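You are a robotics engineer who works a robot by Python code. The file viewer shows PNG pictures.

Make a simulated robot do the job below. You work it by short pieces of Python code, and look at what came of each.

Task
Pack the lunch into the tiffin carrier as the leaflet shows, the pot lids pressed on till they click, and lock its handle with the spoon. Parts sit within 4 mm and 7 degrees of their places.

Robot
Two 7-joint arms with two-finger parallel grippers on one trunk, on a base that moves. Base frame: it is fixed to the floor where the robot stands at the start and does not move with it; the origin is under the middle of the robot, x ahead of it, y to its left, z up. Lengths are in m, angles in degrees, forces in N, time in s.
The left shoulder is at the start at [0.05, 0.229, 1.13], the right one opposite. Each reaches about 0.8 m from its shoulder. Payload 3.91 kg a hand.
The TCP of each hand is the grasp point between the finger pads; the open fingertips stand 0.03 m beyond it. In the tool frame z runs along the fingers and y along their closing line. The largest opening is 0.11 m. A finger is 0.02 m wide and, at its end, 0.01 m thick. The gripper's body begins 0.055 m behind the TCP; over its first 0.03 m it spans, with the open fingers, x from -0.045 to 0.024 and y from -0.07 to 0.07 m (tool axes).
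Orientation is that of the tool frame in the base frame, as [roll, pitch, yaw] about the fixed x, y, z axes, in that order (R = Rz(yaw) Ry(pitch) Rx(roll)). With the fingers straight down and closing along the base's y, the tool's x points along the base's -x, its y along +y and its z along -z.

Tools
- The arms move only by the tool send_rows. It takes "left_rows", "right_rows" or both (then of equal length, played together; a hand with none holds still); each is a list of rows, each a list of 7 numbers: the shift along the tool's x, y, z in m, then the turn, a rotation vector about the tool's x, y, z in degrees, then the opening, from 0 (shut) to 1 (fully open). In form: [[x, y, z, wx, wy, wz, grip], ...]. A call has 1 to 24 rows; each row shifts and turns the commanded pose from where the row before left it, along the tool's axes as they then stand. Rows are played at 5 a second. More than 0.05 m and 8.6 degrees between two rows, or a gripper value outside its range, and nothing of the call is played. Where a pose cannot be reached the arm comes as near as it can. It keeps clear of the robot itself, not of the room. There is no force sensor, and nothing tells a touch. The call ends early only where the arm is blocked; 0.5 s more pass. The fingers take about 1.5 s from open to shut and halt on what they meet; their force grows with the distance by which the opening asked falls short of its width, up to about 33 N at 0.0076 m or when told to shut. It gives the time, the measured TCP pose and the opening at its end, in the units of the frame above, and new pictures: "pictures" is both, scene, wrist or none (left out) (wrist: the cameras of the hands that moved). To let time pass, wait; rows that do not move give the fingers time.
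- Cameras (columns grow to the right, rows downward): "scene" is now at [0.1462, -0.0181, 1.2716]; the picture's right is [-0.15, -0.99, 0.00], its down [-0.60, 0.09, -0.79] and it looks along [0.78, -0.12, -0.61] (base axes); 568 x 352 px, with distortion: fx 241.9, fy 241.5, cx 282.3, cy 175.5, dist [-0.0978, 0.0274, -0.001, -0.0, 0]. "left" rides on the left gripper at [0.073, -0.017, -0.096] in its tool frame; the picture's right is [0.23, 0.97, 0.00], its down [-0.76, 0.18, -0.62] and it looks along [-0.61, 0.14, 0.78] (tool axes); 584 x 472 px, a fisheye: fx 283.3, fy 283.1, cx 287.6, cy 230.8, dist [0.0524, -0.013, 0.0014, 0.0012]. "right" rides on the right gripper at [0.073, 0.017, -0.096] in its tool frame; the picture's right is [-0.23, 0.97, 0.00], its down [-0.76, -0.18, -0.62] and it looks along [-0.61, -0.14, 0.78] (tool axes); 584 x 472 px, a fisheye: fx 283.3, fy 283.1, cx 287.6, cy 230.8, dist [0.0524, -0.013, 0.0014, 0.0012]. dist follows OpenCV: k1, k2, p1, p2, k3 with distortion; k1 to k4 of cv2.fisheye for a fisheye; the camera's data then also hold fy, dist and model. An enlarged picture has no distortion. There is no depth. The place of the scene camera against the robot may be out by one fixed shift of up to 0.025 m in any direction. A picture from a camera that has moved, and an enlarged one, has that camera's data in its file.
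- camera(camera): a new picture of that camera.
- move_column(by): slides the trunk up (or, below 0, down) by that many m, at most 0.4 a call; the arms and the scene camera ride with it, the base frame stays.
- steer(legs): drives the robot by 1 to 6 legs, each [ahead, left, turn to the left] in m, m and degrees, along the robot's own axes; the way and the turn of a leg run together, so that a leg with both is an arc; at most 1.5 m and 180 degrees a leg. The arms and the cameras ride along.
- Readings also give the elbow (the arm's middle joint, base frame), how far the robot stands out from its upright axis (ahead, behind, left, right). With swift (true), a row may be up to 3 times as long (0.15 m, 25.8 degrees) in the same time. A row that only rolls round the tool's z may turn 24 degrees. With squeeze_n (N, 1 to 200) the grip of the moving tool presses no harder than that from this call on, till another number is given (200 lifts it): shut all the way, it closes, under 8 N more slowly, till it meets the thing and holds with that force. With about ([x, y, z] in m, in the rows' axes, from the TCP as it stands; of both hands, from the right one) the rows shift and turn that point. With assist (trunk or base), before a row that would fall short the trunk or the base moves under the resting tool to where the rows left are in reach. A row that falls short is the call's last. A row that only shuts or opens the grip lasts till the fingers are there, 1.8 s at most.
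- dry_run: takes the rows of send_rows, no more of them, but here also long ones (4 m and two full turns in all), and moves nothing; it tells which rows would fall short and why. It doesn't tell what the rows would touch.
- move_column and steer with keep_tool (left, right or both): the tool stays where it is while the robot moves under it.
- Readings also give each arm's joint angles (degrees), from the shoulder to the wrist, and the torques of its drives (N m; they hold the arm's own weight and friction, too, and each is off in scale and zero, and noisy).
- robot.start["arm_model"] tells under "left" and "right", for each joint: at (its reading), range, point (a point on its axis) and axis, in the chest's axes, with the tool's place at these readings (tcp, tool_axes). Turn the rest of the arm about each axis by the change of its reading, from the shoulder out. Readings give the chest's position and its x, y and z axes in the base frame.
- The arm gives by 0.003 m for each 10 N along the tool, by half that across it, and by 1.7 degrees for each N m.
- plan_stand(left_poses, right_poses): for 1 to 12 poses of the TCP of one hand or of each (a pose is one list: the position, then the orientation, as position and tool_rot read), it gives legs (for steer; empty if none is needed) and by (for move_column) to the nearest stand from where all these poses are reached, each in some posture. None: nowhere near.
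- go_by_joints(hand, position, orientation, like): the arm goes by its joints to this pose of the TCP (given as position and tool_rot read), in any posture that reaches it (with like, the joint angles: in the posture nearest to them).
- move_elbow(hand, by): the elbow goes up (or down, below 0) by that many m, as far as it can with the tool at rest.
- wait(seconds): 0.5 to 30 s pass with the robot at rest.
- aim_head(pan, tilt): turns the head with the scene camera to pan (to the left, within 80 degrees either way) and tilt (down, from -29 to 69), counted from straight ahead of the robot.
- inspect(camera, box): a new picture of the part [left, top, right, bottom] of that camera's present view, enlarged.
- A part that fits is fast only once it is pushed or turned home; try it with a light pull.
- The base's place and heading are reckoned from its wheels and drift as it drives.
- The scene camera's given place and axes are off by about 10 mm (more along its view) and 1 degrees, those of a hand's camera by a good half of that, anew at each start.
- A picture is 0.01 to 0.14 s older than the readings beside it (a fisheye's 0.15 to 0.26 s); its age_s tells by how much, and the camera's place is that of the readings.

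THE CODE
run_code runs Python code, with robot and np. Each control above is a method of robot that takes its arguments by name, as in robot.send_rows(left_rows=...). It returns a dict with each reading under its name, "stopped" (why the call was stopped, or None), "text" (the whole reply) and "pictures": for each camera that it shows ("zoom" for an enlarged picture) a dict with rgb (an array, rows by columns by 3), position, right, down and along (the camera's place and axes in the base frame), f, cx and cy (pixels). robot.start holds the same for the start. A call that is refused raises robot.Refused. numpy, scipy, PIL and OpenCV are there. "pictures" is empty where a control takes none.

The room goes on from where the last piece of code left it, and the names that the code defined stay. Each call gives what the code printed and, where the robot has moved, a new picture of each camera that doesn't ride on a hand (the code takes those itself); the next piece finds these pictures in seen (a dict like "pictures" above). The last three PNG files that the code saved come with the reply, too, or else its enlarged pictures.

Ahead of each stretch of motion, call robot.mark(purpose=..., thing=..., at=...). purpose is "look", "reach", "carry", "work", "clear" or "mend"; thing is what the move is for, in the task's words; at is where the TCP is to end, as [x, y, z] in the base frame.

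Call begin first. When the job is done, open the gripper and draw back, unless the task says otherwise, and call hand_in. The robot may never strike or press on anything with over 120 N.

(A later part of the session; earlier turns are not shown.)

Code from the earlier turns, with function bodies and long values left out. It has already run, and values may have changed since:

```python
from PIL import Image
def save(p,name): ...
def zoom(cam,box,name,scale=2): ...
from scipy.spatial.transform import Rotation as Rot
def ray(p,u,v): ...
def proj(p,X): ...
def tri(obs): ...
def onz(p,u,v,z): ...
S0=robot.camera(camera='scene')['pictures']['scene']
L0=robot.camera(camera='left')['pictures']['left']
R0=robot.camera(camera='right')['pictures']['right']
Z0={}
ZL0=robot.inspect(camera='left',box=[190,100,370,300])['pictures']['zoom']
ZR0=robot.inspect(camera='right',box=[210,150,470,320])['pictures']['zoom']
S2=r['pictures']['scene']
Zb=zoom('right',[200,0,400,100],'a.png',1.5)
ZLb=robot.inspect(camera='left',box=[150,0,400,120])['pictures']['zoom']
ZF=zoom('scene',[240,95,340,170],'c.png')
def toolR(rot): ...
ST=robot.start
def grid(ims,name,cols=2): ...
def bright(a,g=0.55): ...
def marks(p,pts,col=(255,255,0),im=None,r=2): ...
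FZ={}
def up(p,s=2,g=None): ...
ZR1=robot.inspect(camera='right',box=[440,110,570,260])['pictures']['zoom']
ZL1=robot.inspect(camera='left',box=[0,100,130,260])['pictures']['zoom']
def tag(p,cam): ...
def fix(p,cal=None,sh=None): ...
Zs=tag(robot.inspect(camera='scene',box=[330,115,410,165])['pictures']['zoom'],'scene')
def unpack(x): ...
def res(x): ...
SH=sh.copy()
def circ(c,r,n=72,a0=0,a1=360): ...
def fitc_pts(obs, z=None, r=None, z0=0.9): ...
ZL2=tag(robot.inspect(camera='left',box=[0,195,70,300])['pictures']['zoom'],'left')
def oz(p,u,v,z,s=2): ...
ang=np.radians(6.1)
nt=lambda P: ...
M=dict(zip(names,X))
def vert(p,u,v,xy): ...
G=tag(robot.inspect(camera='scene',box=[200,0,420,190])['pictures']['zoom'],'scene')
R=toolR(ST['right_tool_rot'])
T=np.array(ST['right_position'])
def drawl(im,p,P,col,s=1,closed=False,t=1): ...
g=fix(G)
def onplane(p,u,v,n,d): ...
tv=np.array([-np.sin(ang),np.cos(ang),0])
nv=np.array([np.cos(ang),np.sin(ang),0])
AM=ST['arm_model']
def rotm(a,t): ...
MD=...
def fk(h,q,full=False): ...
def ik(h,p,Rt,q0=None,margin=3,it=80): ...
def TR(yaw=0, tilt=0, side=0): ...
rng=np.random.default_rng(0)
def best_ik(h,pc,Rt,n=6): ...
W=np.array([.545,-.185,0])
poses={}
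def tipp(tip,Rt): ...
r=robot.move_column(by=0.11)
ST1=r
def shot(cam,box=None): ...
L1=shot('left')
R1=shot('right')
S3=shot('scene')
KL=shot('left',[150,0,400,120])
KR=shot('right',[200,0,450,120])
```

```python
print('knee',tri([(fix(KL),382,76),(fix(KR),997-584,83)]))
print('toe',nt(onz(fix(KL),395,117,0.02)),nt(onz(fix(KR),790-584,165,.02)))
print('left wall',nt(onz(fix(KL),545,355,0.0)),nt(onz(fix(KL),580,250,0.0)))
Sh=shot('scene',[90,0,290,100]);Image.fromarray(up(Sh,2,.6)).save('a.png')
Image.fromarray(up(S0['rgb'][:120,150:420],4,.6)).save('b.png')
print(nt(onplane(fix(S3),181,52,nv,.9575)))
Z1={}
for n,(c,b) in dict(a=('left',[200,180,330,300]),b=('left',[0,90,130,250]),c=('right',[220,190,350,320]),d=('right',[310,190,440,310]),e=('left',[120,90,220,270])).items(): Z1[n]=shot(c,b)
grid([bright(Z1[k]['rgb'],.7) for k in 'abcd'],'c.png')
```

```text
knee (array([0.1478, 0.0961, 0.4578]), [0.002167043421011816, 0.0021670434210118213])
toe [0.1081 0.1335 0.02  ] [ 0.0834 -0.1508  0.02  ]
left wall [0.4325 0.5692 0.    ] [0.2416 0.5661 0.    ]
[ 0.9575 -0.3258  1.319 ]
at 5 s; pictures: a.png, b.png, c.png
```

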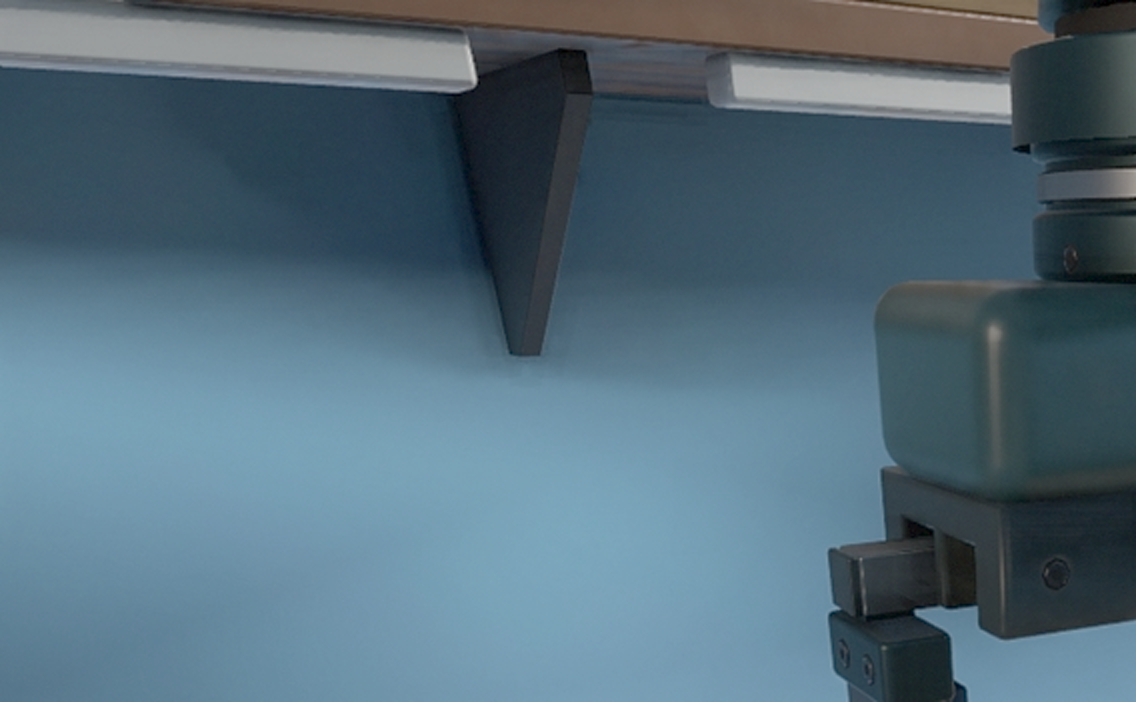

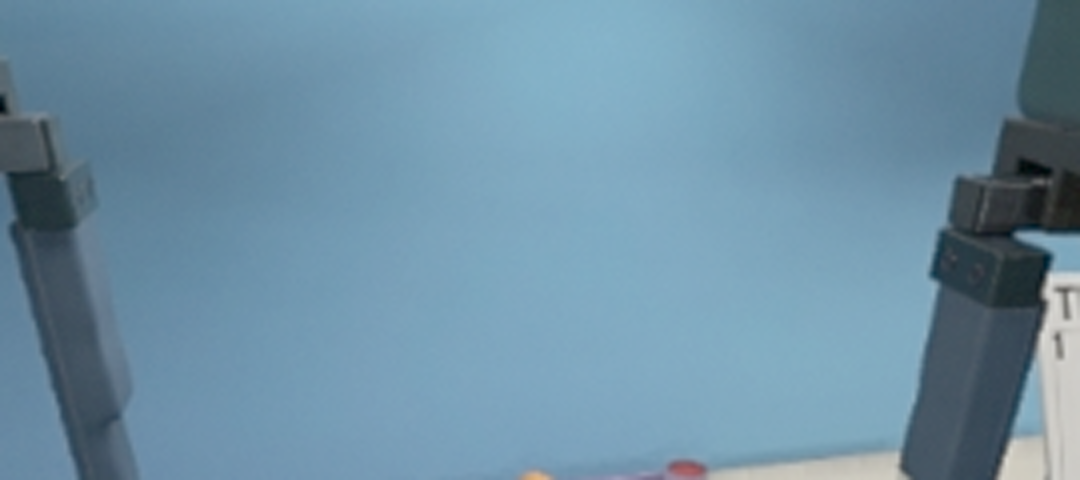

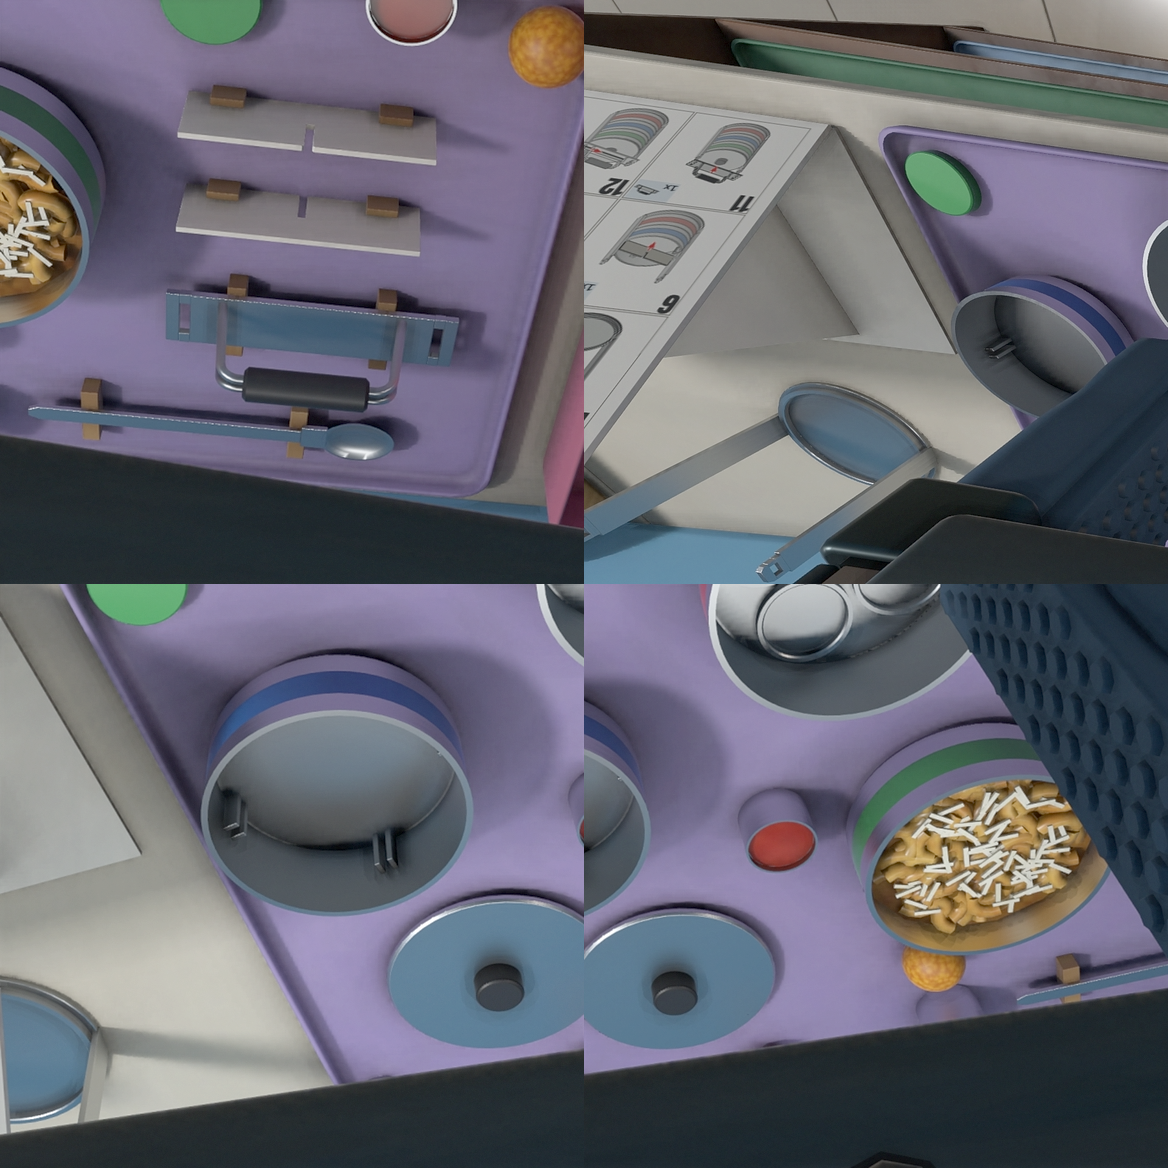

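```python
s_=fix(Sh)
b0=onplane(s_,513/2,355/2,nv,.9575-.01);print(nt(b0));tb=nt(b0)[1]
bt=onplane(s_,560/2,50/2,tv,tb);print('bracket front top',nt(bt),nt(onplane(s_,455/2,95/2,tv,tb)))
print('shelf front',nt(onz(s_,600/2,34/2,bt[2])),'lamp',nt(onz(s_,712/2,57/2,bt[2])))
ZF2=shot('scene',[255,125,315,195]);Image.fromarray(up(ZF2,2)).save('a.png')
ZF3=shot('left',[0,180,70,270]);Image.fromarray(up(ZF3,2)).save('b.png')
ZR=shot('left',[122,100,200,178]);Image.fromarray(up(ZR,2)).save('c.png')
```

```text
[ 0.9475 -0.3072  1.3191]
bracket front top [ 0.7788 -0.3072  1.4378] [ 0.9501 -0.3072  1.4335]
shelf front [ 0.7212 -0.3042  1.4378] lamp [ 0.7661 -0.3662  1.4378]
at 5 s; pictures: a.png, b.png, c.png
```

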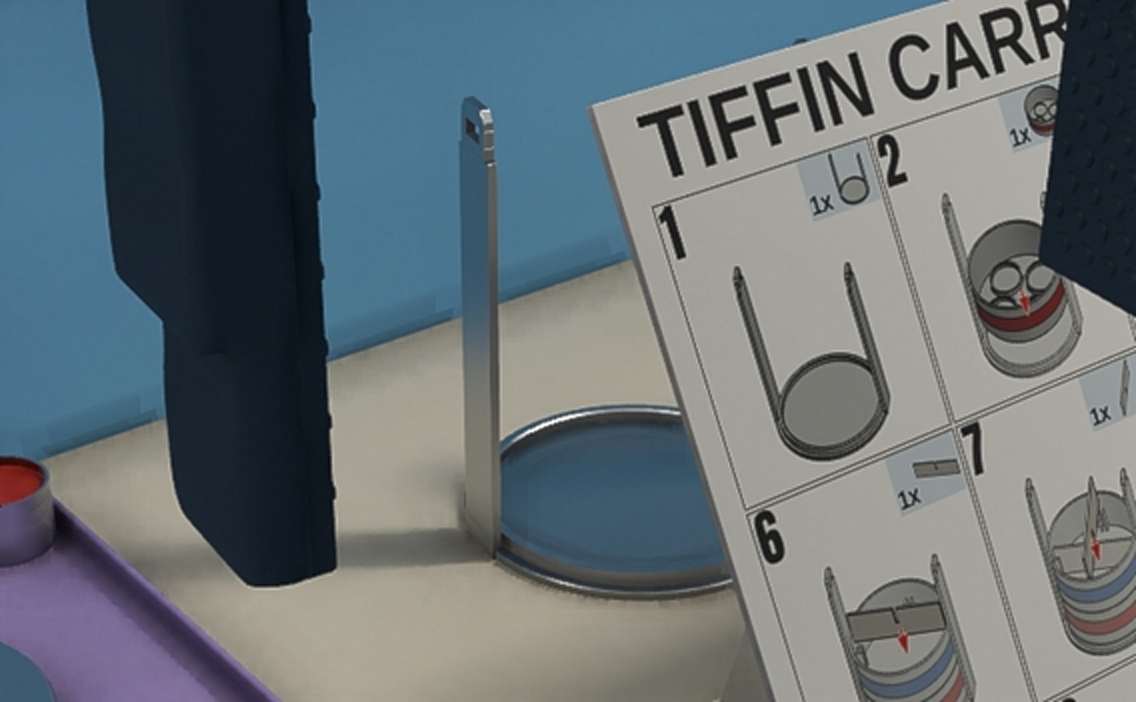

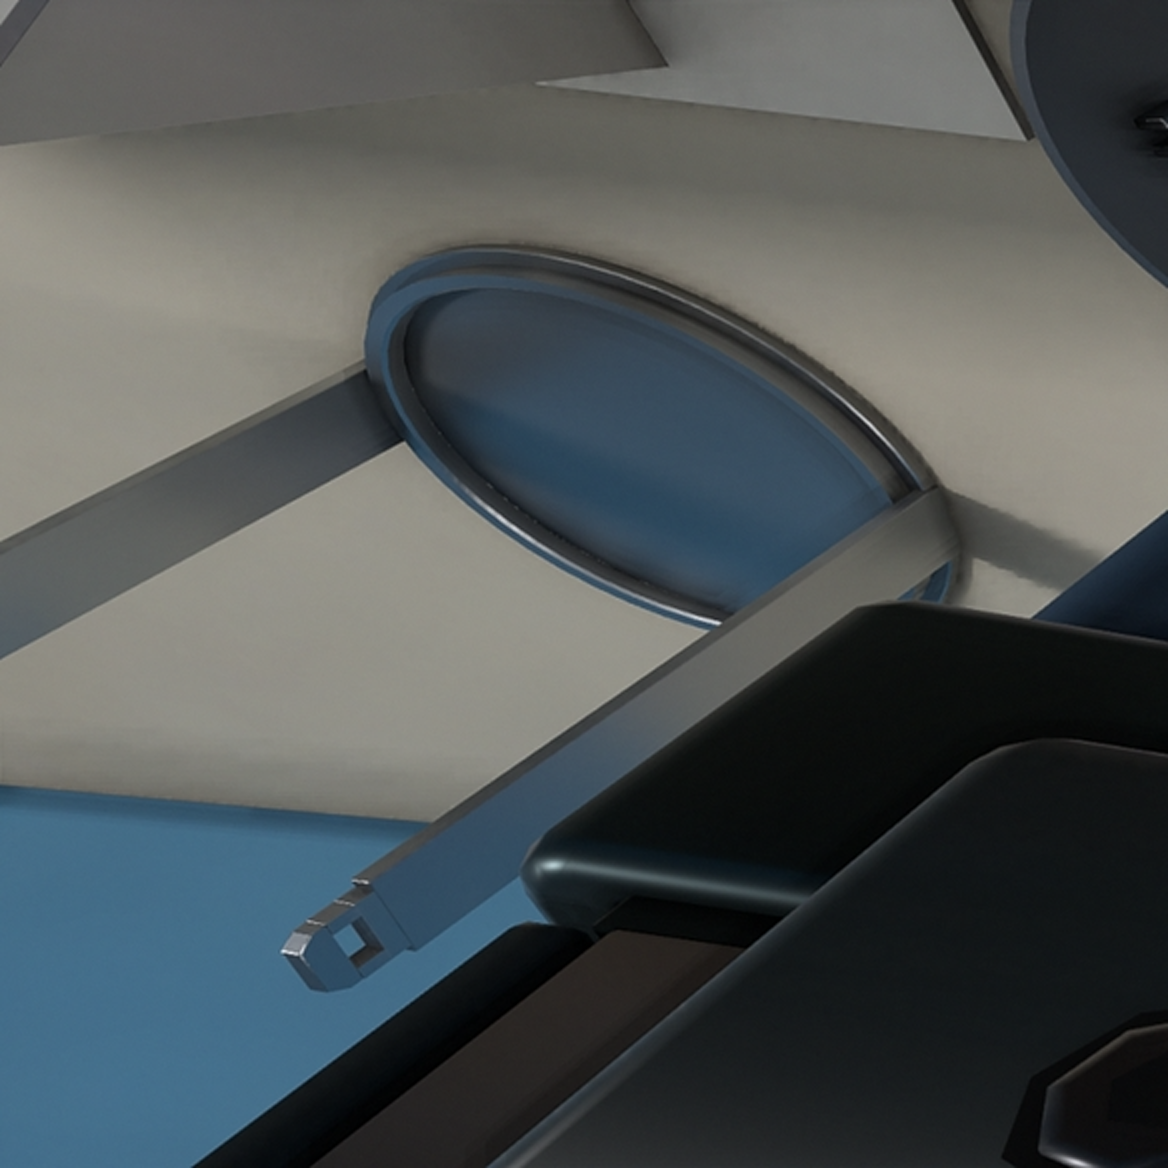

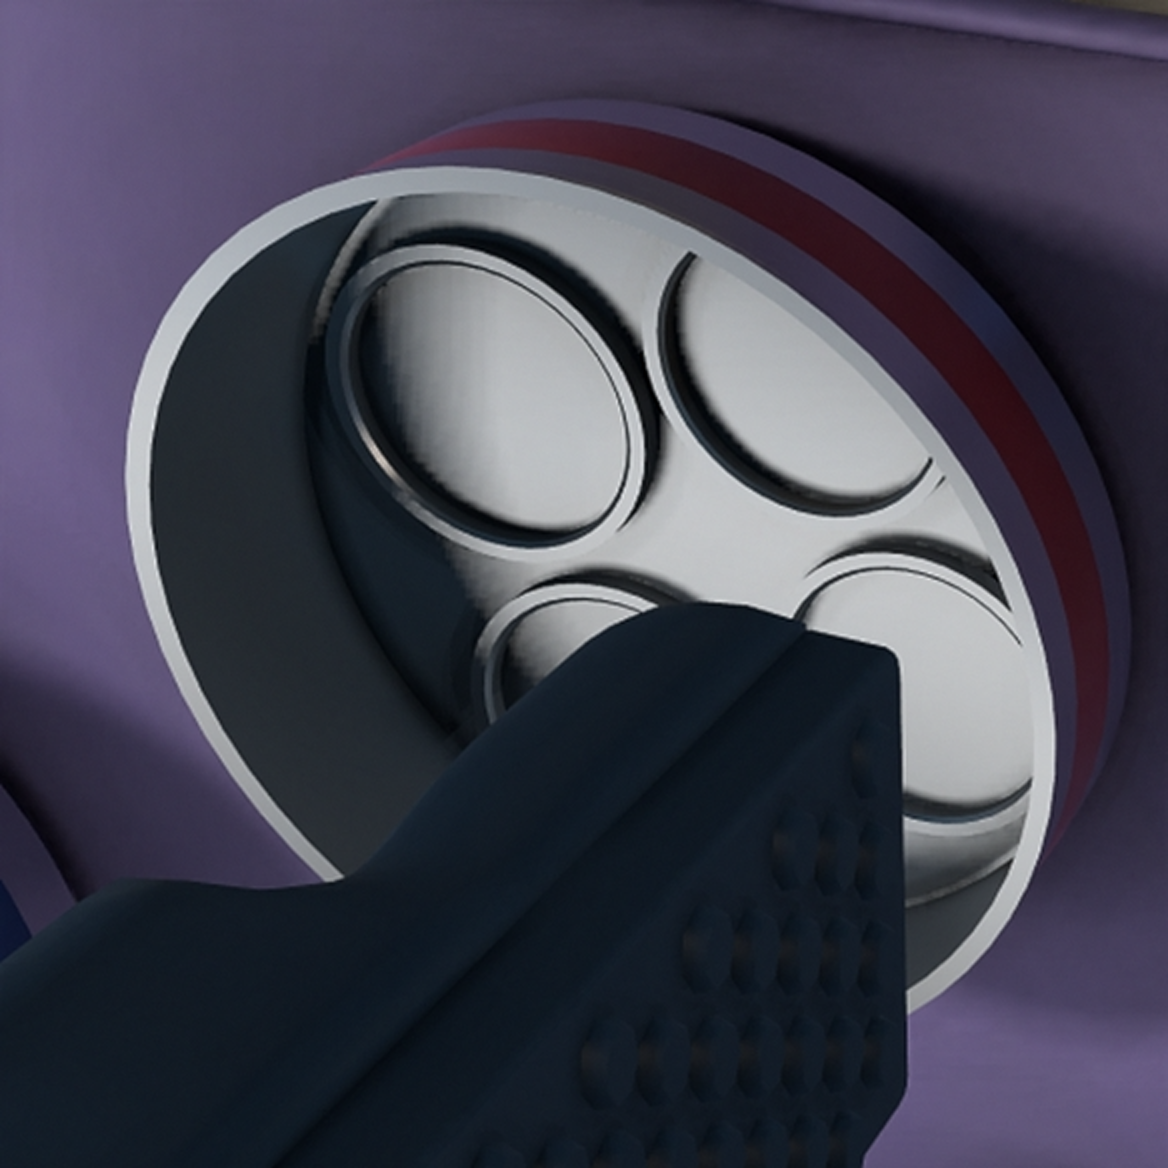

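```python
RZ=Rot.from_euler('z',6.1,degrees=True).as_matrix()   # counter axes -> base axes
def cpic(p):
    if p.get('cf'): return p
    for k in('position','right','down','along'): p[k]=RZ.T@np.array(p[k])
    p['cf']=True; return p
LAST=dict(ST1)
def meas(h,r=None):
    r=r or LAST; return RZ.T@np.array(r[h+'_position']),RZ.T@toolR(r[h+'_tool_rot'])
def shot(cam,box=None):
    r=robot.camera(camera=cam) if box is None else robot.inspect(camera=cam,box=[float(b) for b in box])
    p=cpic(tag(r['pictures'][cam if box is None else 'zoom'],cam))
    if cam!='scene': p['tool']=meas(cam); p['open']=LAST[cam+'_opening']
    return p
CMD={h:list(meas(h)) for h in('left','right')};GR={'left':1.,'right':1.}
def plan(h,wps,start=None,acc=.45,rnd=.04):
    """wps: list of (pos,R,opening_m or None,speed). Returns the poses of the rows, corners rounded."""
    p0,R0=start or CMD[h];g0=GR[h]
    P=[np.array(p0)];Rs=[R0];Gs=[g0];V=[]
    for w in wps:
        P.append(np.array(w[0],float));Rs.append(Rs[-1] if w[1] is None else w[1]);Gs.append(Gs[-1] if w[2] is None else w[2]/.11);V.append(w[3])
    n=len(wps);rv=[Rot.from_matrix(Rs[i].T@Rs[i+1]).as_rotvec() for i in range(n)]
    L=[max(np.linalg.norm(P[i+1]-P[i]),np.degrees(np.linalg.norm(rv[i]))*.0058,1e-5) for i in range(n)];S=np.r_[0,np.cumsum(L)]
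    def at(s):
        i=min(max(np.searchsorted(S,s,side='right')-1,0),n-1);f=(s-S[i])/L[i]
        p=P[i]+f*(P[i+1]-P[i])
        for k in range(1,n):
            d=min(rnd if len(wps[k-1])<5 else wps[k-1][4],L[k-1]/2,L[k]/2)
            if d>0 and abs(s-S[k])<d:
                u=(s-S[k]+d)/(2*d);a=P[k]-(P[k]-P[k-1])*d/L[k-1];b=P[k]+(P[k+1]-P[k])*d/L[k];p=(1-u)**2*a+2*u*(1-u)*P[k]+u*u*b
        return p,Rs[i]@Rot.from_rotvec(rv[i]*f).as_matrix(),Gs[i]+f*(Gs[i+1]-Gs[i])
    ss=np.linspace(0,S[-1],800);ds=ss[1];v=np.array([V[min(np.searchsorted(S,s,side='right')-1,n-1)] for s in ss],float)
    v[0]=min(v[0],.03);v[-1]=min(v[-1],.02)
    for i in range(1,800): v[i]=min(v[i],np.sqrt(v[i-1]**2+2*acc*ds))
    for i in range(798,-1,-1): v[i]=min(v[i],np.sqrt(v[i+1]**2+2*acc*ds))
    t=np.r_[0,np.cumsum(2*ds/(v[1:]+v[:-1]))];N=max(1,int(np.ceil(t[-1]/.2)))
    return [at(s) for s in np.interp(np.arange(1,N+1)*t[-1]/N,t,ss)]
def torows(h,poses):
    p,Rr=CMD[h];rows=[]
    for q,Q,g in poses:
        rows.append([*map(float,Rr.T@(q-p)),*map(float,np.degrees(Rot.from_matrix(Rr.T@Q).as_rotvec())),float(np.clip(g,0,1))]);p,Rr=q,Q
    return rows
def ypr(Rr):
    z=Rr[:,2];y=Rr[:,1];yaw=np.degrees(np.arctan2(-y[0],y[1]));Q=TR(yaw).T@Rr
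    return np.round([yaw,-np.degrees(np.arctan2(Q[0,2],Q[2,2])),np.degrees(np.arcsin(-Q[1,2]))],2)
def status(hs=('left','right')):
    for h in hs:
        p,Rr=meas(h);print(h,p,ypr(Rr),'err mm',np.round(1e3*(p-CMD[h][0]),1),'deg',np.round(np.degrees(Rot.from_matrix(Rr@CMD[h][1].T).as_rotvec()),2),'open',LAST[h+'_opening'],'q',LAST[h+'_joint angles'],'elb',RZ.T@np.array(LAST[h+'_elbow']))
def play(left=None,right=None,dry=False,quiet=False,**kw):
    global LAST
    pl={h:list(x) for h,x in(('left',left),('right',right)) if x}
    N=max(map(len,pl.values()))
    for h in pl: pl[h]+= [pl[h][-1]]*(N-len(pl[h]))
    if dry:
        k=int(np.ceil(N/24));idx=list(range(N-1,-1,-k))[::-1]
        print(robot.dry_run(**{h+'_rows':torows(h,[pl[h][i] for i in idx]) for h in pl})['text']);return
    k=int(np.ceil(N/24));m=int(np.ceil(N/k))
    for a in range(0,N,m):
        r=robot.send_rows(**{h+'_rows':torows(h,pl[h][a:a+m]) for h in pl},**kw);LAST=r
        for h in pl: e=pl[h][a:a+m][-1];CMD[h]=[e[0],e[1]];GR[h]=e[2]
        if r['stopped']:
            print('STOPPED',r['stopped']);print(r['text']);status(pl)
            for h in pl: CMD[h]=list(meas(h))
            raise RuntimeError('stopped')
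    extra=[l for l in r['text'].split('\n') if not l.startswith(('time_s','left_','right_','trunk travel','robot x','stands','chest','head pan'))]
    if extra: print(extra)
    if not quiet: status(pl)
    return r
def mark(purpose,thing,p): robot.mark(purpose=purpose,thing=thing,at=[float(x) for x in RZ@np.array(p)])
def grip(h,w,n=1,**kw): return play(**{h:[(CMD[h][0],CMD[h][1],w/.11)]*n},**kw)
rz=fix(ZR); print('rings',[nt(onz(rz,u/2,v/2,.873))-nt(M['red']) for u,v in((490,396),(925,695))])
b2c=lambda p:RZ.T@np.array(p,float)
PL=plan('left',[(b2c([.37,-.03,1.05]),TR(105-6.1),.03,.22)])
PR=plan('right',[(b2c([.375,-.27,1.215]),TR(-84-6.1),None,.24),(b2c([.40,-.29,1.17]),TR(-160-6.1),.04,.24)])
print(len(PL),len(PR));play(PL,PR,dry=True)
```

```text
rings [array([-0.0196, -0.0305, -0.0457]), array([ 0.0189,  0.0298, -0.0457])]
16 22
every row is in reach
at 5 s; pictures: scene
```

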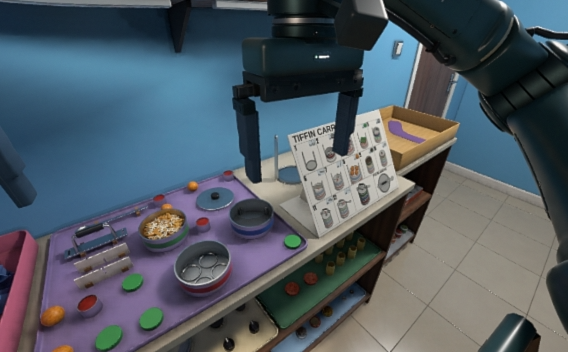

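```python
PL=plan('left',[(b2c([.36,-.045,1.05]),TR(102.4-6.1),.03,.18)])
mark('reach','red tin and carrier frame',b2c([.36,-.045,1.05]))
play(PL,PR)
L2=shot('left');R2=shot('right');grid([L2['rgb'],R2['rgb']],'a.png')
print(LAST['text'])
```

```text
["left joints allow a turn about the tool's z of: [180.0, -200.0]", "right joints allow a turn about the tool's z of: [140.0, -200.0]"]
left [ 0.3547 -0.0838  1.0524] [96.6  0.2 -0.1] err mm [ 1.5 -0.8  2.4] deg [0.19 0.12 0.3 ] open 0.0303 q [110.8, 4.8, -110.4, 101.9, -72.1, 68.7, 12.5] elb [0.3659 0.1975 1.346 ]
right [ 0.3665 -0.3321  1.1717] [-166.2   -0.2    0. ] err mm [-0.4 -1.3  1.7] deg [ 0.05 -0.19 -0.1 ] open 0.0404 q [120.7, 63.6, -104.2, 111.9, -72.6, 97.5, 27.9] elb [ 0.1307 -0.5155  1.3154]
time_s: 9.7
left_position: [0.3616, -0.0456, 1.0524]
left_tool_rot: [179.9, 0.2, -77.3]
left_opening: 0.0303
left_joint angles: [110.8, 4.8, -110.4, 101.9, -72.1, 68.7, 12.5]
left_joint torques: [11.38, 2.56, 4.36, -1.94, -0.08, -0.01, 0.02]
left_elbow: [0.3428, 0.2353, 1.346]
right_position: [0.3997, -0.2913, 1.1717]
right_tool_rot: [-180.0, -0.2, 19.9]
right_opening: 0.0404
right_joint angles: [120.7, 63.6, -104.2, 111.9, -72.6, 97.5, 27.9]
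right_joint torques: [9.99, -3.05, 5.89, -1.31, -0.03, -0.04, 0.05]
right_elbow: [0.1847, -0.4987, 1.3154]
left joints allow a turn about the tool's z of: [180.0, -200.0]
right joints allow a turn about the tool's z of: [140.0, -200.0]
trunk travel left (down, up): [-0.46, 0.043]
robot x, y, heading: [-0.0001, -0.0025, 0.1]
stands out: [0.499, 0.295, 0.297, 0.565]
chest position: [-0.0006, -0.0008, 1.2409]
chest axes: [[1.0, 0.0, 0.0], [0.0, 1.0, 0.0], [0.0, 0.0, 1.0]]
head pan, tilt: [-30.0, 32.0]
at 10 s; pictures: scene, a.png
```

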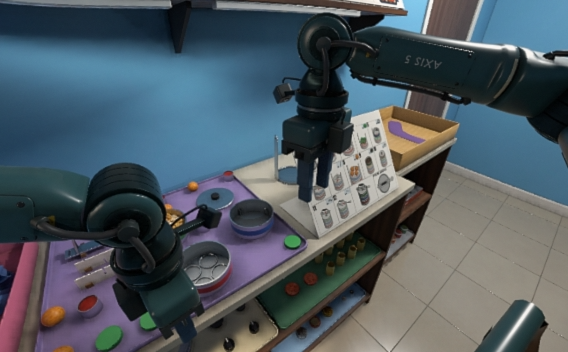

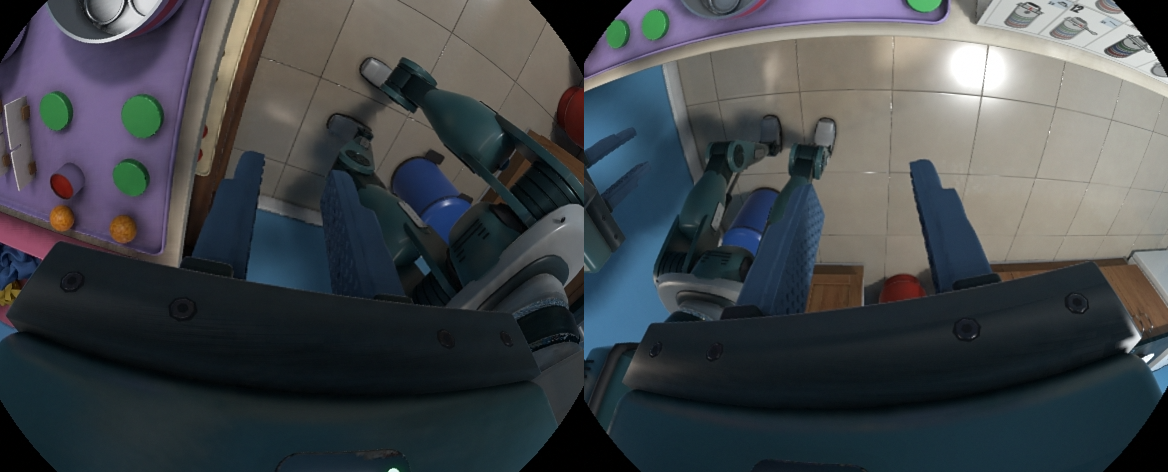

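```python
G3=shot('scene',[250,60,390,210]);g3=fix(G3);T,R=meas('right')
im=up(G3,2.5,.45)
for z in(-.055,-.085,-.115):
    drawl(im,g3,np.array([[.024,-.055,z],[.024,.055,z],[-.024,.055,z],[-.024,-.055,z]])@R.T+T,(255,255,0),2.5,True)
    drawl(im,g3,np.array([[-.045,-.02,z],[-.045,.02,z]])@R.T+T,(255,0,0),2.5)
Image.fromarray(im).save('a.png')
ims=[]
for P in (L2,R2):
    im=up(P,1.5,.6);f=fix(P)
    for x,col in((.10,(0,255,0)),(.15,(255,255,0)),(.185,(255,0,0))):
        drawl(im,f,np.array([b2c([x,y,.84]) for y in np.linspace(-.25,.25,20)]),col,1.5)
    ims.append(im)
grid(ims,'b.png')
G4=shot('scene',[70,150,250,350]);Image.fromarray(up(G4,2.5,.45)).save('c.png')
```

```text
at 10 s; pictures: a.png, b.png, c.png
```

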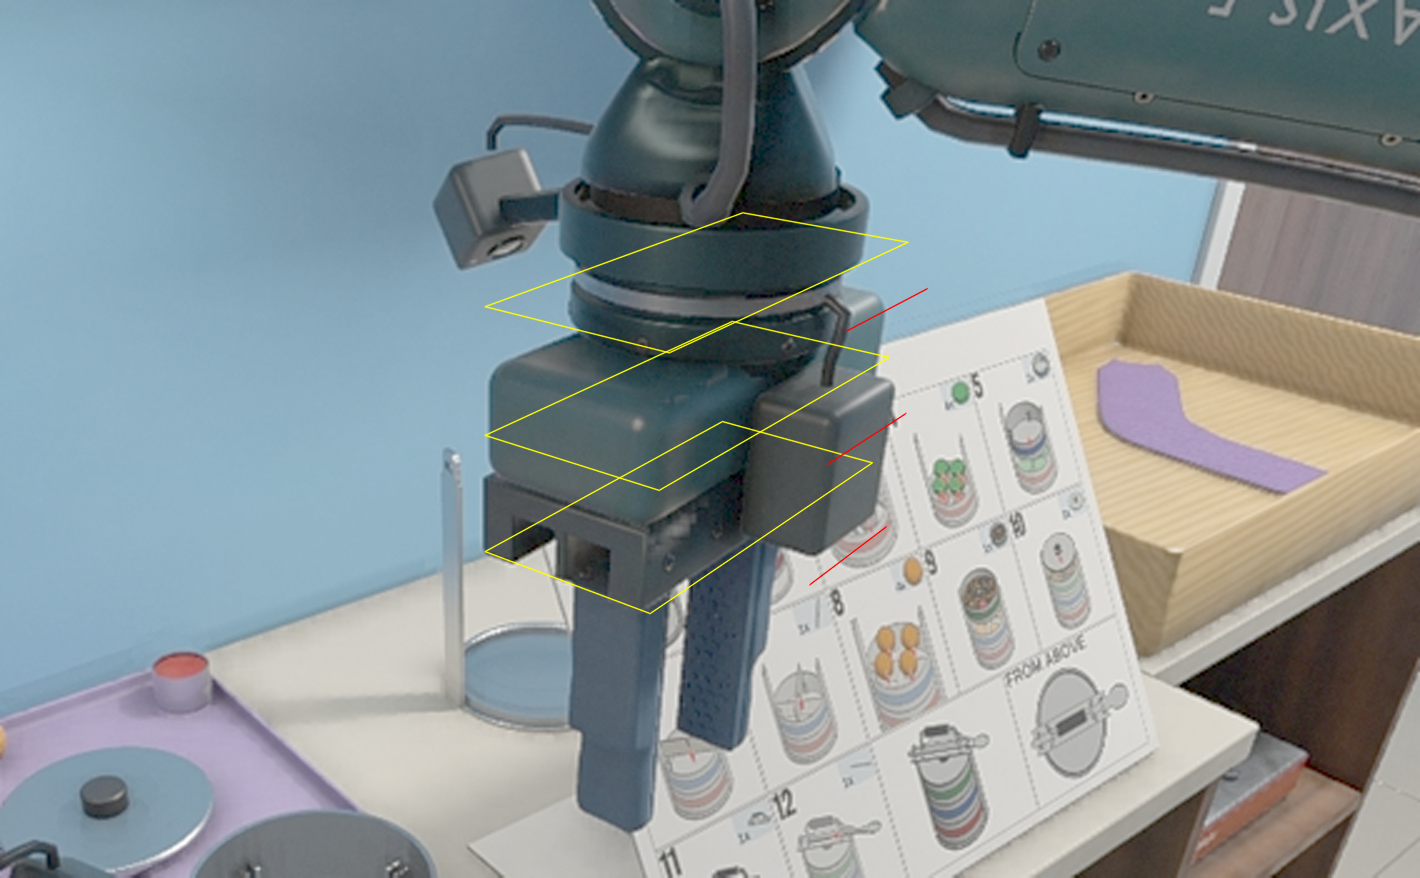

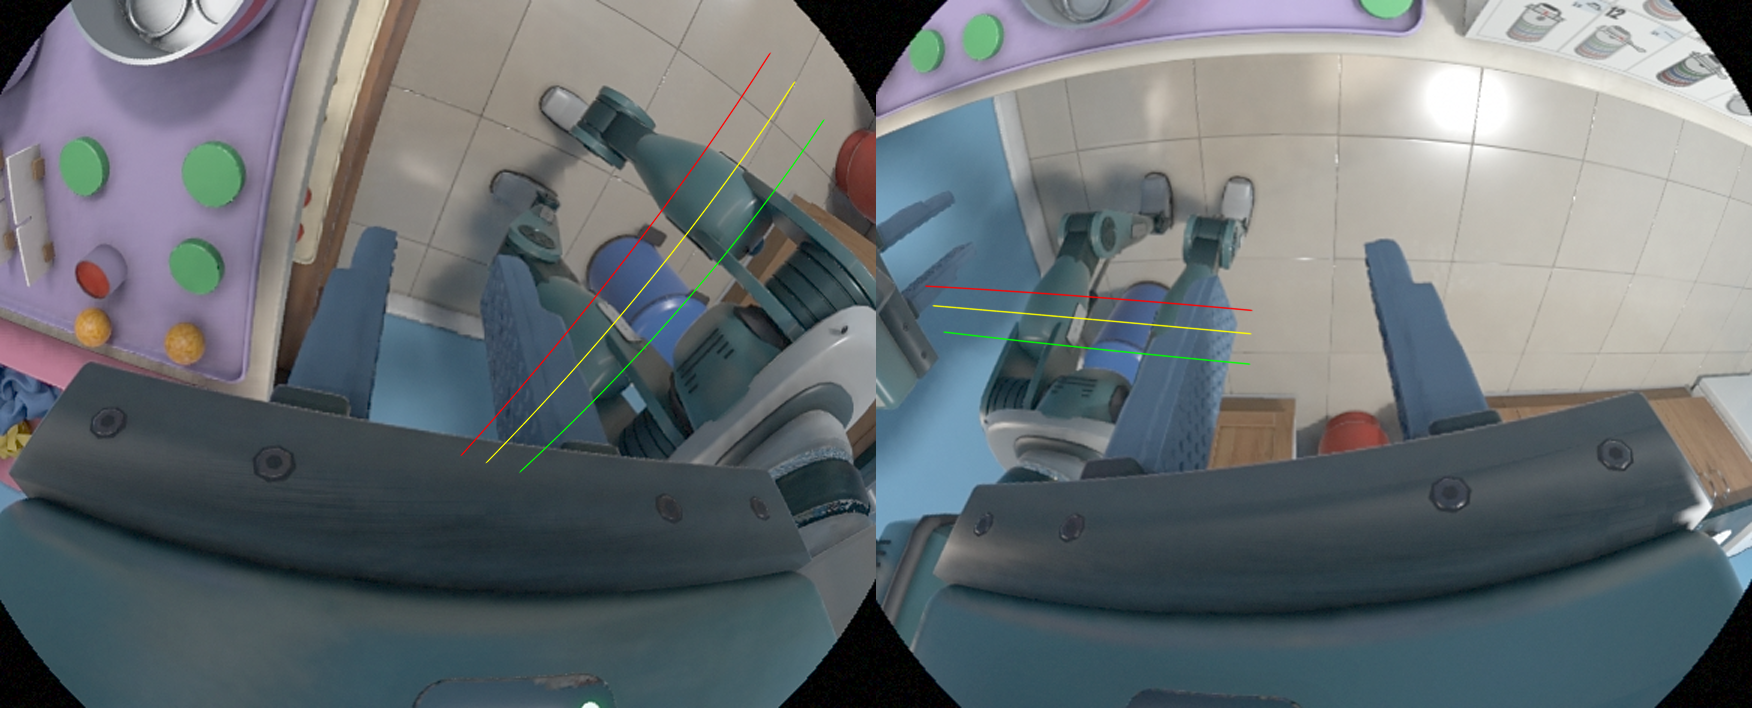

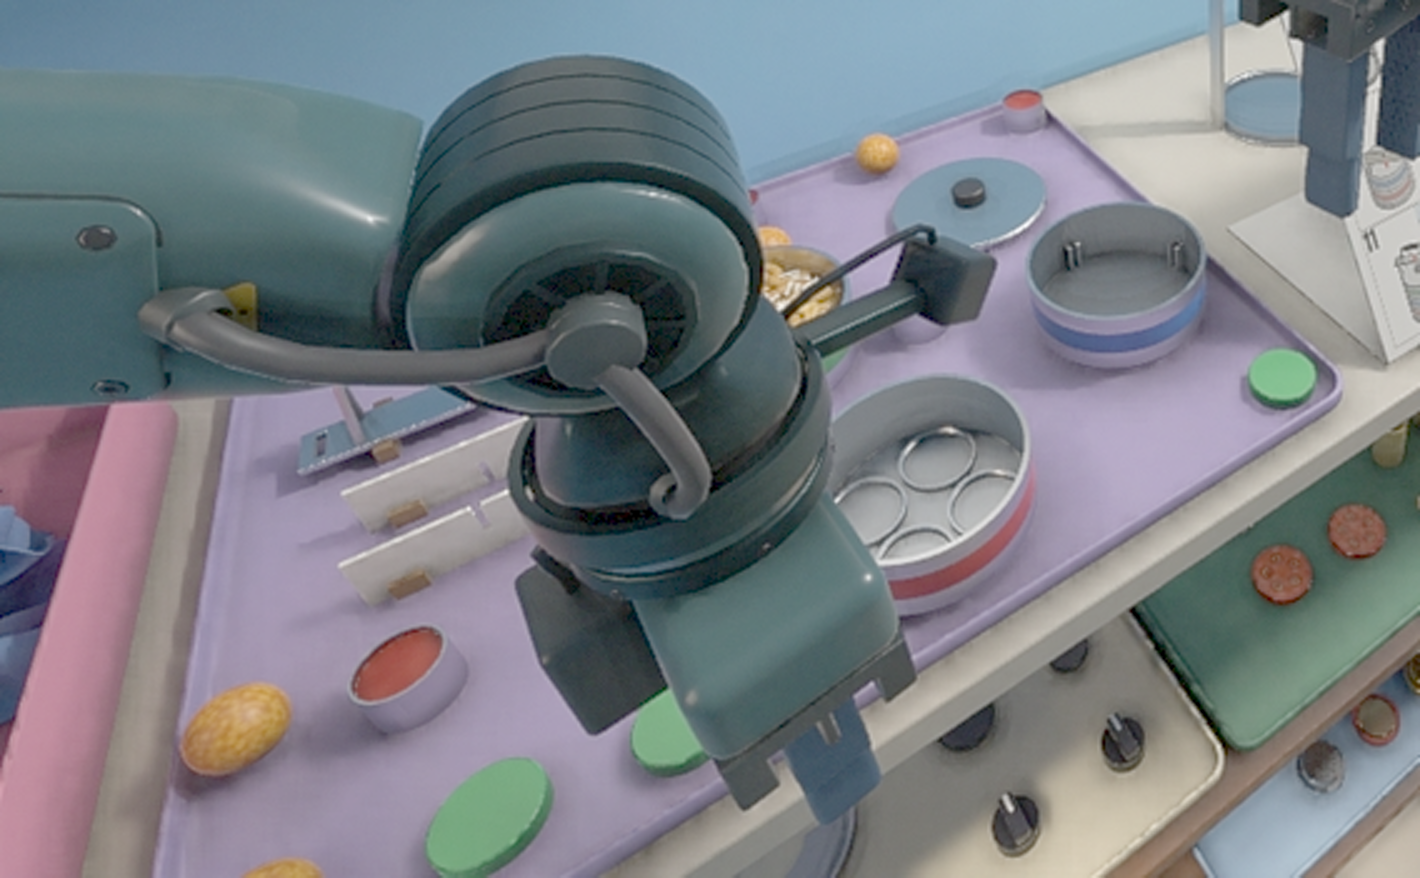

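```python
mark('reach','red tin and carrier frame',[.605,-.135,1.05])
LAST=robot.steer(legs=[[.2496,-.0746,6.0]]);print(LAST['text'])
LAST=robot.aim_head(pan=-15,tilt=47);S4=cpic(tag(LAST['pictures']['scene'],'scene'))
CMD={h:list(meas(h)) for h in('left','right')};status()
L3=shot('left');R3=shot('right');grid([L3['rgb'],R3['rgb']],'a.png')
```

```text
time_s: 15.7
left_position: [0.5128, -0.0603, 1.0508]
left_tool_rot: [179.9, 0.1, -73.8]
left_opening: 0.0303
left_joint angles: [110.8, 4.8, -110.4, 102.0, -72.1, 68.7, 12.5]
left_joint torques: [11.04, 2.52, 4.56, -1.52, -0.09, -0.06, -0.01]
left_elbow: [0.4752, 0.2171, 1.3439]
right_position: [0.5673, -0.3047, 1.1707]
right_tool_rot: [179.9, -0.1, 23.6]
right_opening: 0.0404
right_joint angles: [120.7, 63.6, -104.2, 111.9, -72.6, 97.5, 27.8]
right_joint torques: [9.91, -3.21, 5.78, -1.55, -0.05, 0.04, 0.03]
right_elbow: [0.3678, -0.5226, 1.3146]
trunk travel left (down, up): [-0.461, 0.042]
robot x, y, heading: [0.1529, -0.0396, 3.6]
stands out: [0.499, 0.295, 0.297, 0.565]
chest position: [0.1496, -0.0388, 1.2414]
chest axes: [[0.998, 0.0631, 0.0], [-0.0631, 0.998, 0.0], [0.0, 0.0, 1.0]]
head pan, tilt: [-30.0, 32.0]
stopped in leg 1: the robot was blocked (the scanner: something stands in the base's way); the commanded pose is now the measured one
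left [ 0.5035 -0.1146  1.0508] [100.1   0.1  -0.1] err mm [0. 0. 0.] deg [0. 0. 0.] open 0.0303 q [110.8, 4.8, -110.4, 102.0, -72.1, 68.7, 12.5] elb [0.4956 0.1654 1.3439]
right [ 0.5317 -0.3633  1.1707] [-162.5   -0.1   -0.1] err mm [0. 0. 0.] deg [0. 0. 0.] open 0.0404 q [120.7, 63.6, -104.2, 111.9, -72.6, 97.5, 27.8] elb [ 0.3102 -0.5587  1.3146]
at 17 s; pictures: scene, a.png
```

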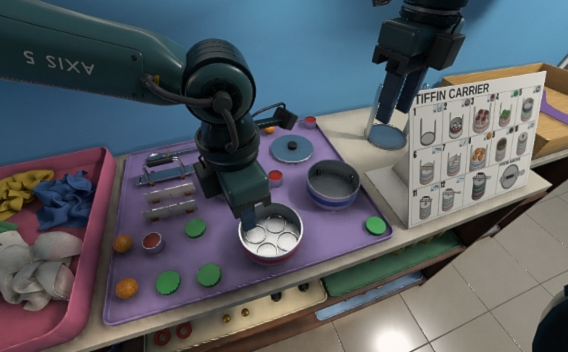

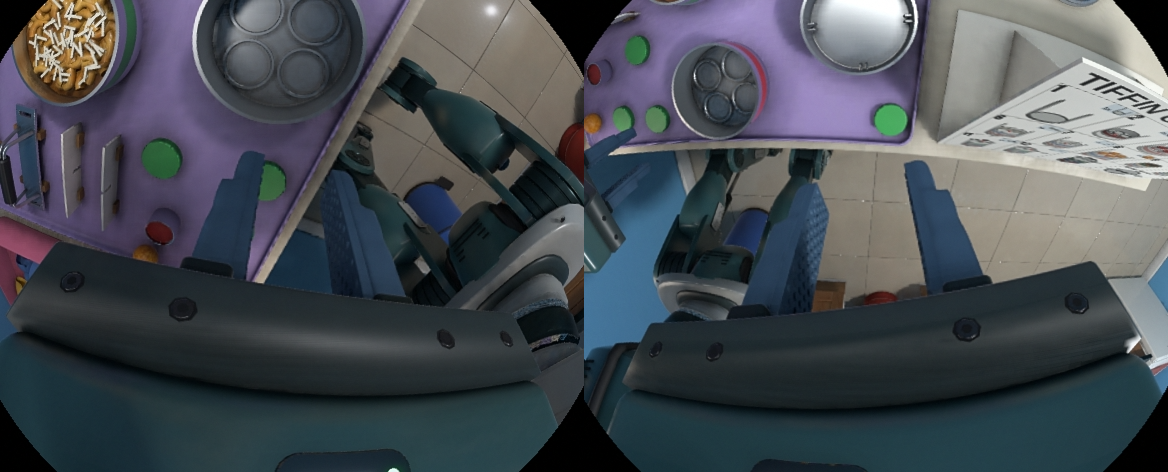

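```python
for p in [S0,S2,ZF,Zs,L0,ZL0,ZL1,ZL2,ZLb,R0,ZR0,ZR1,Zb,L1,R1,S3,KL,KR,ZF2,ZF3,ZR,G]+list(Z0.values())+list(FZ.values())+list(Z1.values()): cpic(p)
SH=RZ.T@SH
M={k:nt(v) for k,v in M.items()}
def boxfor(cam,P,rad,base=None):
    f=fix(base or FULL[cam]);P=np.array(P,float)
    pts=P+rad*np.array([[1,0,0],[-1,0,0],[0,1,0],[0,-1,0],[0,0,.6],[0,0,-.6],[.7,.7,0],[.7,-.7,0],[-.7,.7,0],[-.7,-.7,0]])
    uv=proj(f,pts);H,Wd=f['rgb'].shape[:2]
    b=[max(0,uv[:,0].min()),max(0,uv[:,1].min()),min(Wd,uv[:,0].max()),min(H,uv[:,1].max())]
    return [int(x) for x in b]
FULL={'left':L3,'right':R3,'scene':S4}
def look(cam,P,rad): return shot(cam,boxfor(cam,P,rad))
V2={}
V2['Lred']=shot('left',[185,0,375,135]);V2['Llids']=shot('left',[40,110,200,275]);V2['Lgreen']=shot('left',[0,0,150,120])
V2['Rred']=shot('right',[80,35,195,150]);V2['Rblue']=shot('right',[205,0,345,140]);V2['Rlids']=shot('right',[0,25,100,145])
V2['Sred']=shot('scene',[225,195,320,270]);V2['Sblue']=shot('scene',[255,150,395,240]);V2['Slids']=shot('scene',[105,205,235,305]);V2['Sfar']=shot('scene',[255,108,345,168]);V2['Sframe']=shot('scene',[350,80,440,160]);V2['Sdiv']=shot('scene',[125,145,215,225])
grid([bright(V2[k]['rgb'],.7) for k in('Lred','Llids','Rred','Rblue')],'a.png');grid([bright(V2[k]['rgb'],.7) for k in('Sred','Sblue','Slids','Sfar','Sframe','Sdiv')],'b.png')
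```

```text
at 17 s; pictures: a.png, b.png
```

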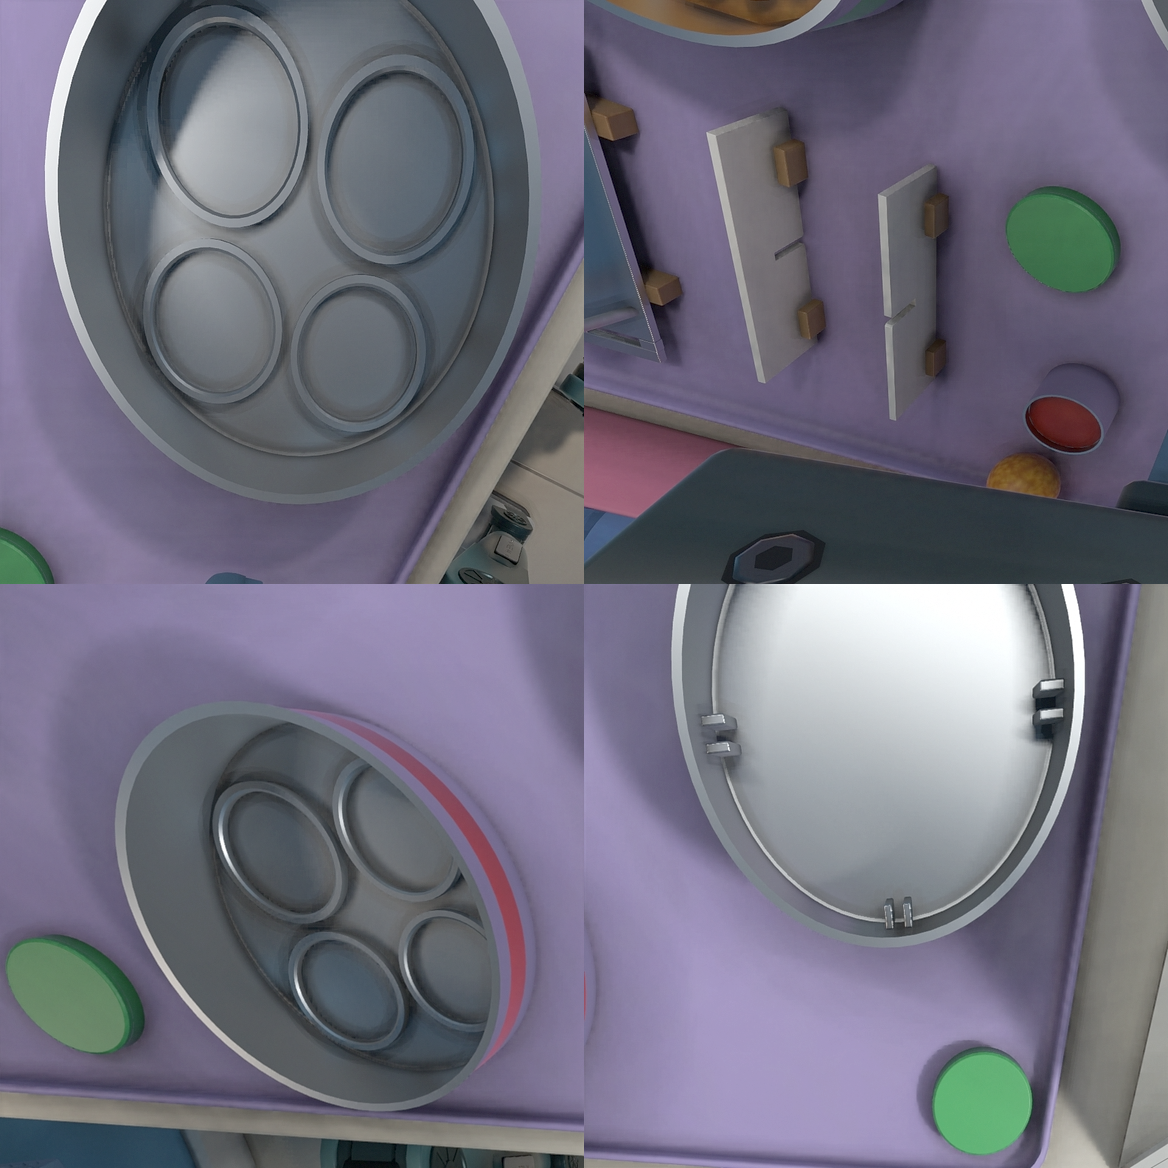

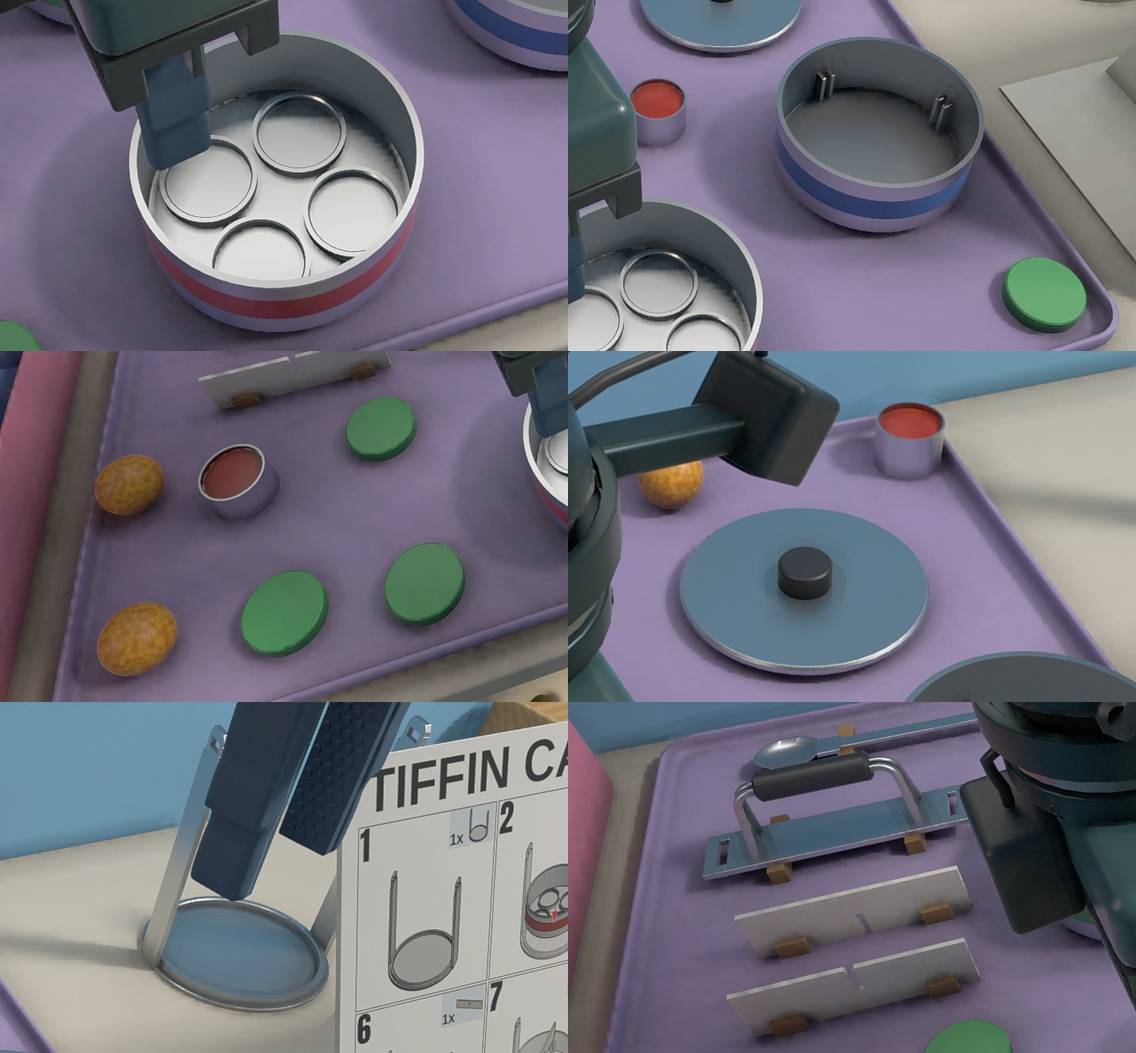

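```python
W=np.array([.555,-.175,0])
def ringpose(a,z=.89,t=18,inward=False):
    d=np.array([np.cos(np.radians(a)),np.sin(np.radians(a)),0]);Rt=TR(a,t) if inward else TR(a-180,-t)
    return tipp(W+.0358*d+[0,0,z],Rt),Rt
poses={}
for a in(45,135,225,315):
    for h in('left','right'): poses[f'ring{a}{h[0]}']=(h,*ringpose(a))
def addp(n,h,tip,Rt): poses[n]=(h,tipp(tip,Rt),Rt)
addp('frame','right',[.787,-.556,1.0],TR(-168,-10));addp('frameUp','right',[.787,-.556,1.08],TR(-168,-10))
addp('pot3','right',[.889,-.145,.877],TR(-168,-18));addp('pot4','right',[.8945,-.404,.877],TR(-190,-18))
addp('ball3','right',[.90,-.265,.877],TR(-180,-18));addp('toplid','right',[.795,-.305,.88],TR(-180))
addp('div1L','left',[.669,.04,.885],TR(90));addp('div2L','left',[.724,.04,.885],TR(90));addp('div2R','right',[.724,.04,.885],TR(-90));addp('div1R','right',[.669,.04,.885],TR(-90))
addp('redFar','left',[.597,-.152,.89],TR(102));addp('redFarPlace','left',[.62,-.175,.895],TR(90));addp('redNear','left',[.473,-.18,.89],TR(102))
addp('lidD','right',[.49,-.397,.868],TR(-90,-18));addp('handleR','right',[.796,.05,.92],TR(-90));addp('ball2','left',[.612,.143,.875],TR(90));addp('green','right',[.654,-.12,.89],TR(-90));addp('blue','right',[.683,-.348,.89],TR(-90))
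def scan(nr,tr,yaw,z):
    Q=Rot.from_euler('z',yaw,degrees=True).as_matrix();ch=np.array([nr,tr,z])
    print((nr,tr,yaw,z),'fail:',[k for k,(h,p,Rt) in poses.items() if best_ik(h,Q.T@(p-ch),Q.T@Rt) is None])
for y in(15,20,25): scan(.145,-.085,y,1.241)
scan(.145,-.085,20,1.17)
```

```text
(0.145, -0.085, 15, 1.241) fail: ['ring45l', 'ring135l', 'div2L', 'redFar', 'redFarPlace', 'handleR']
(0.145, -0.085, 20, 1.241) fail: ['ring45l', 'ring135l', 'ring225l', 'ring315l', 'div2L', 'redFar', 'redFarPlace', 'redNear', 'handleR']
(0.145, -0.085, 25, 1.241) fail: ['ring45l', 'ring135l', 'ring225l', 'ring315l', 'div2L', 'redFar', 'redFarPlace', 'redNear']
(0.145, -0.085, 20, 1.17) fail: ['ring45l', 'ring135l', 'ring225l', 'div2L', 'redFar', 'redFarPlace', 'redNear', 'handleR']
at 17 s; pictures: none, as the robot has not moved
```

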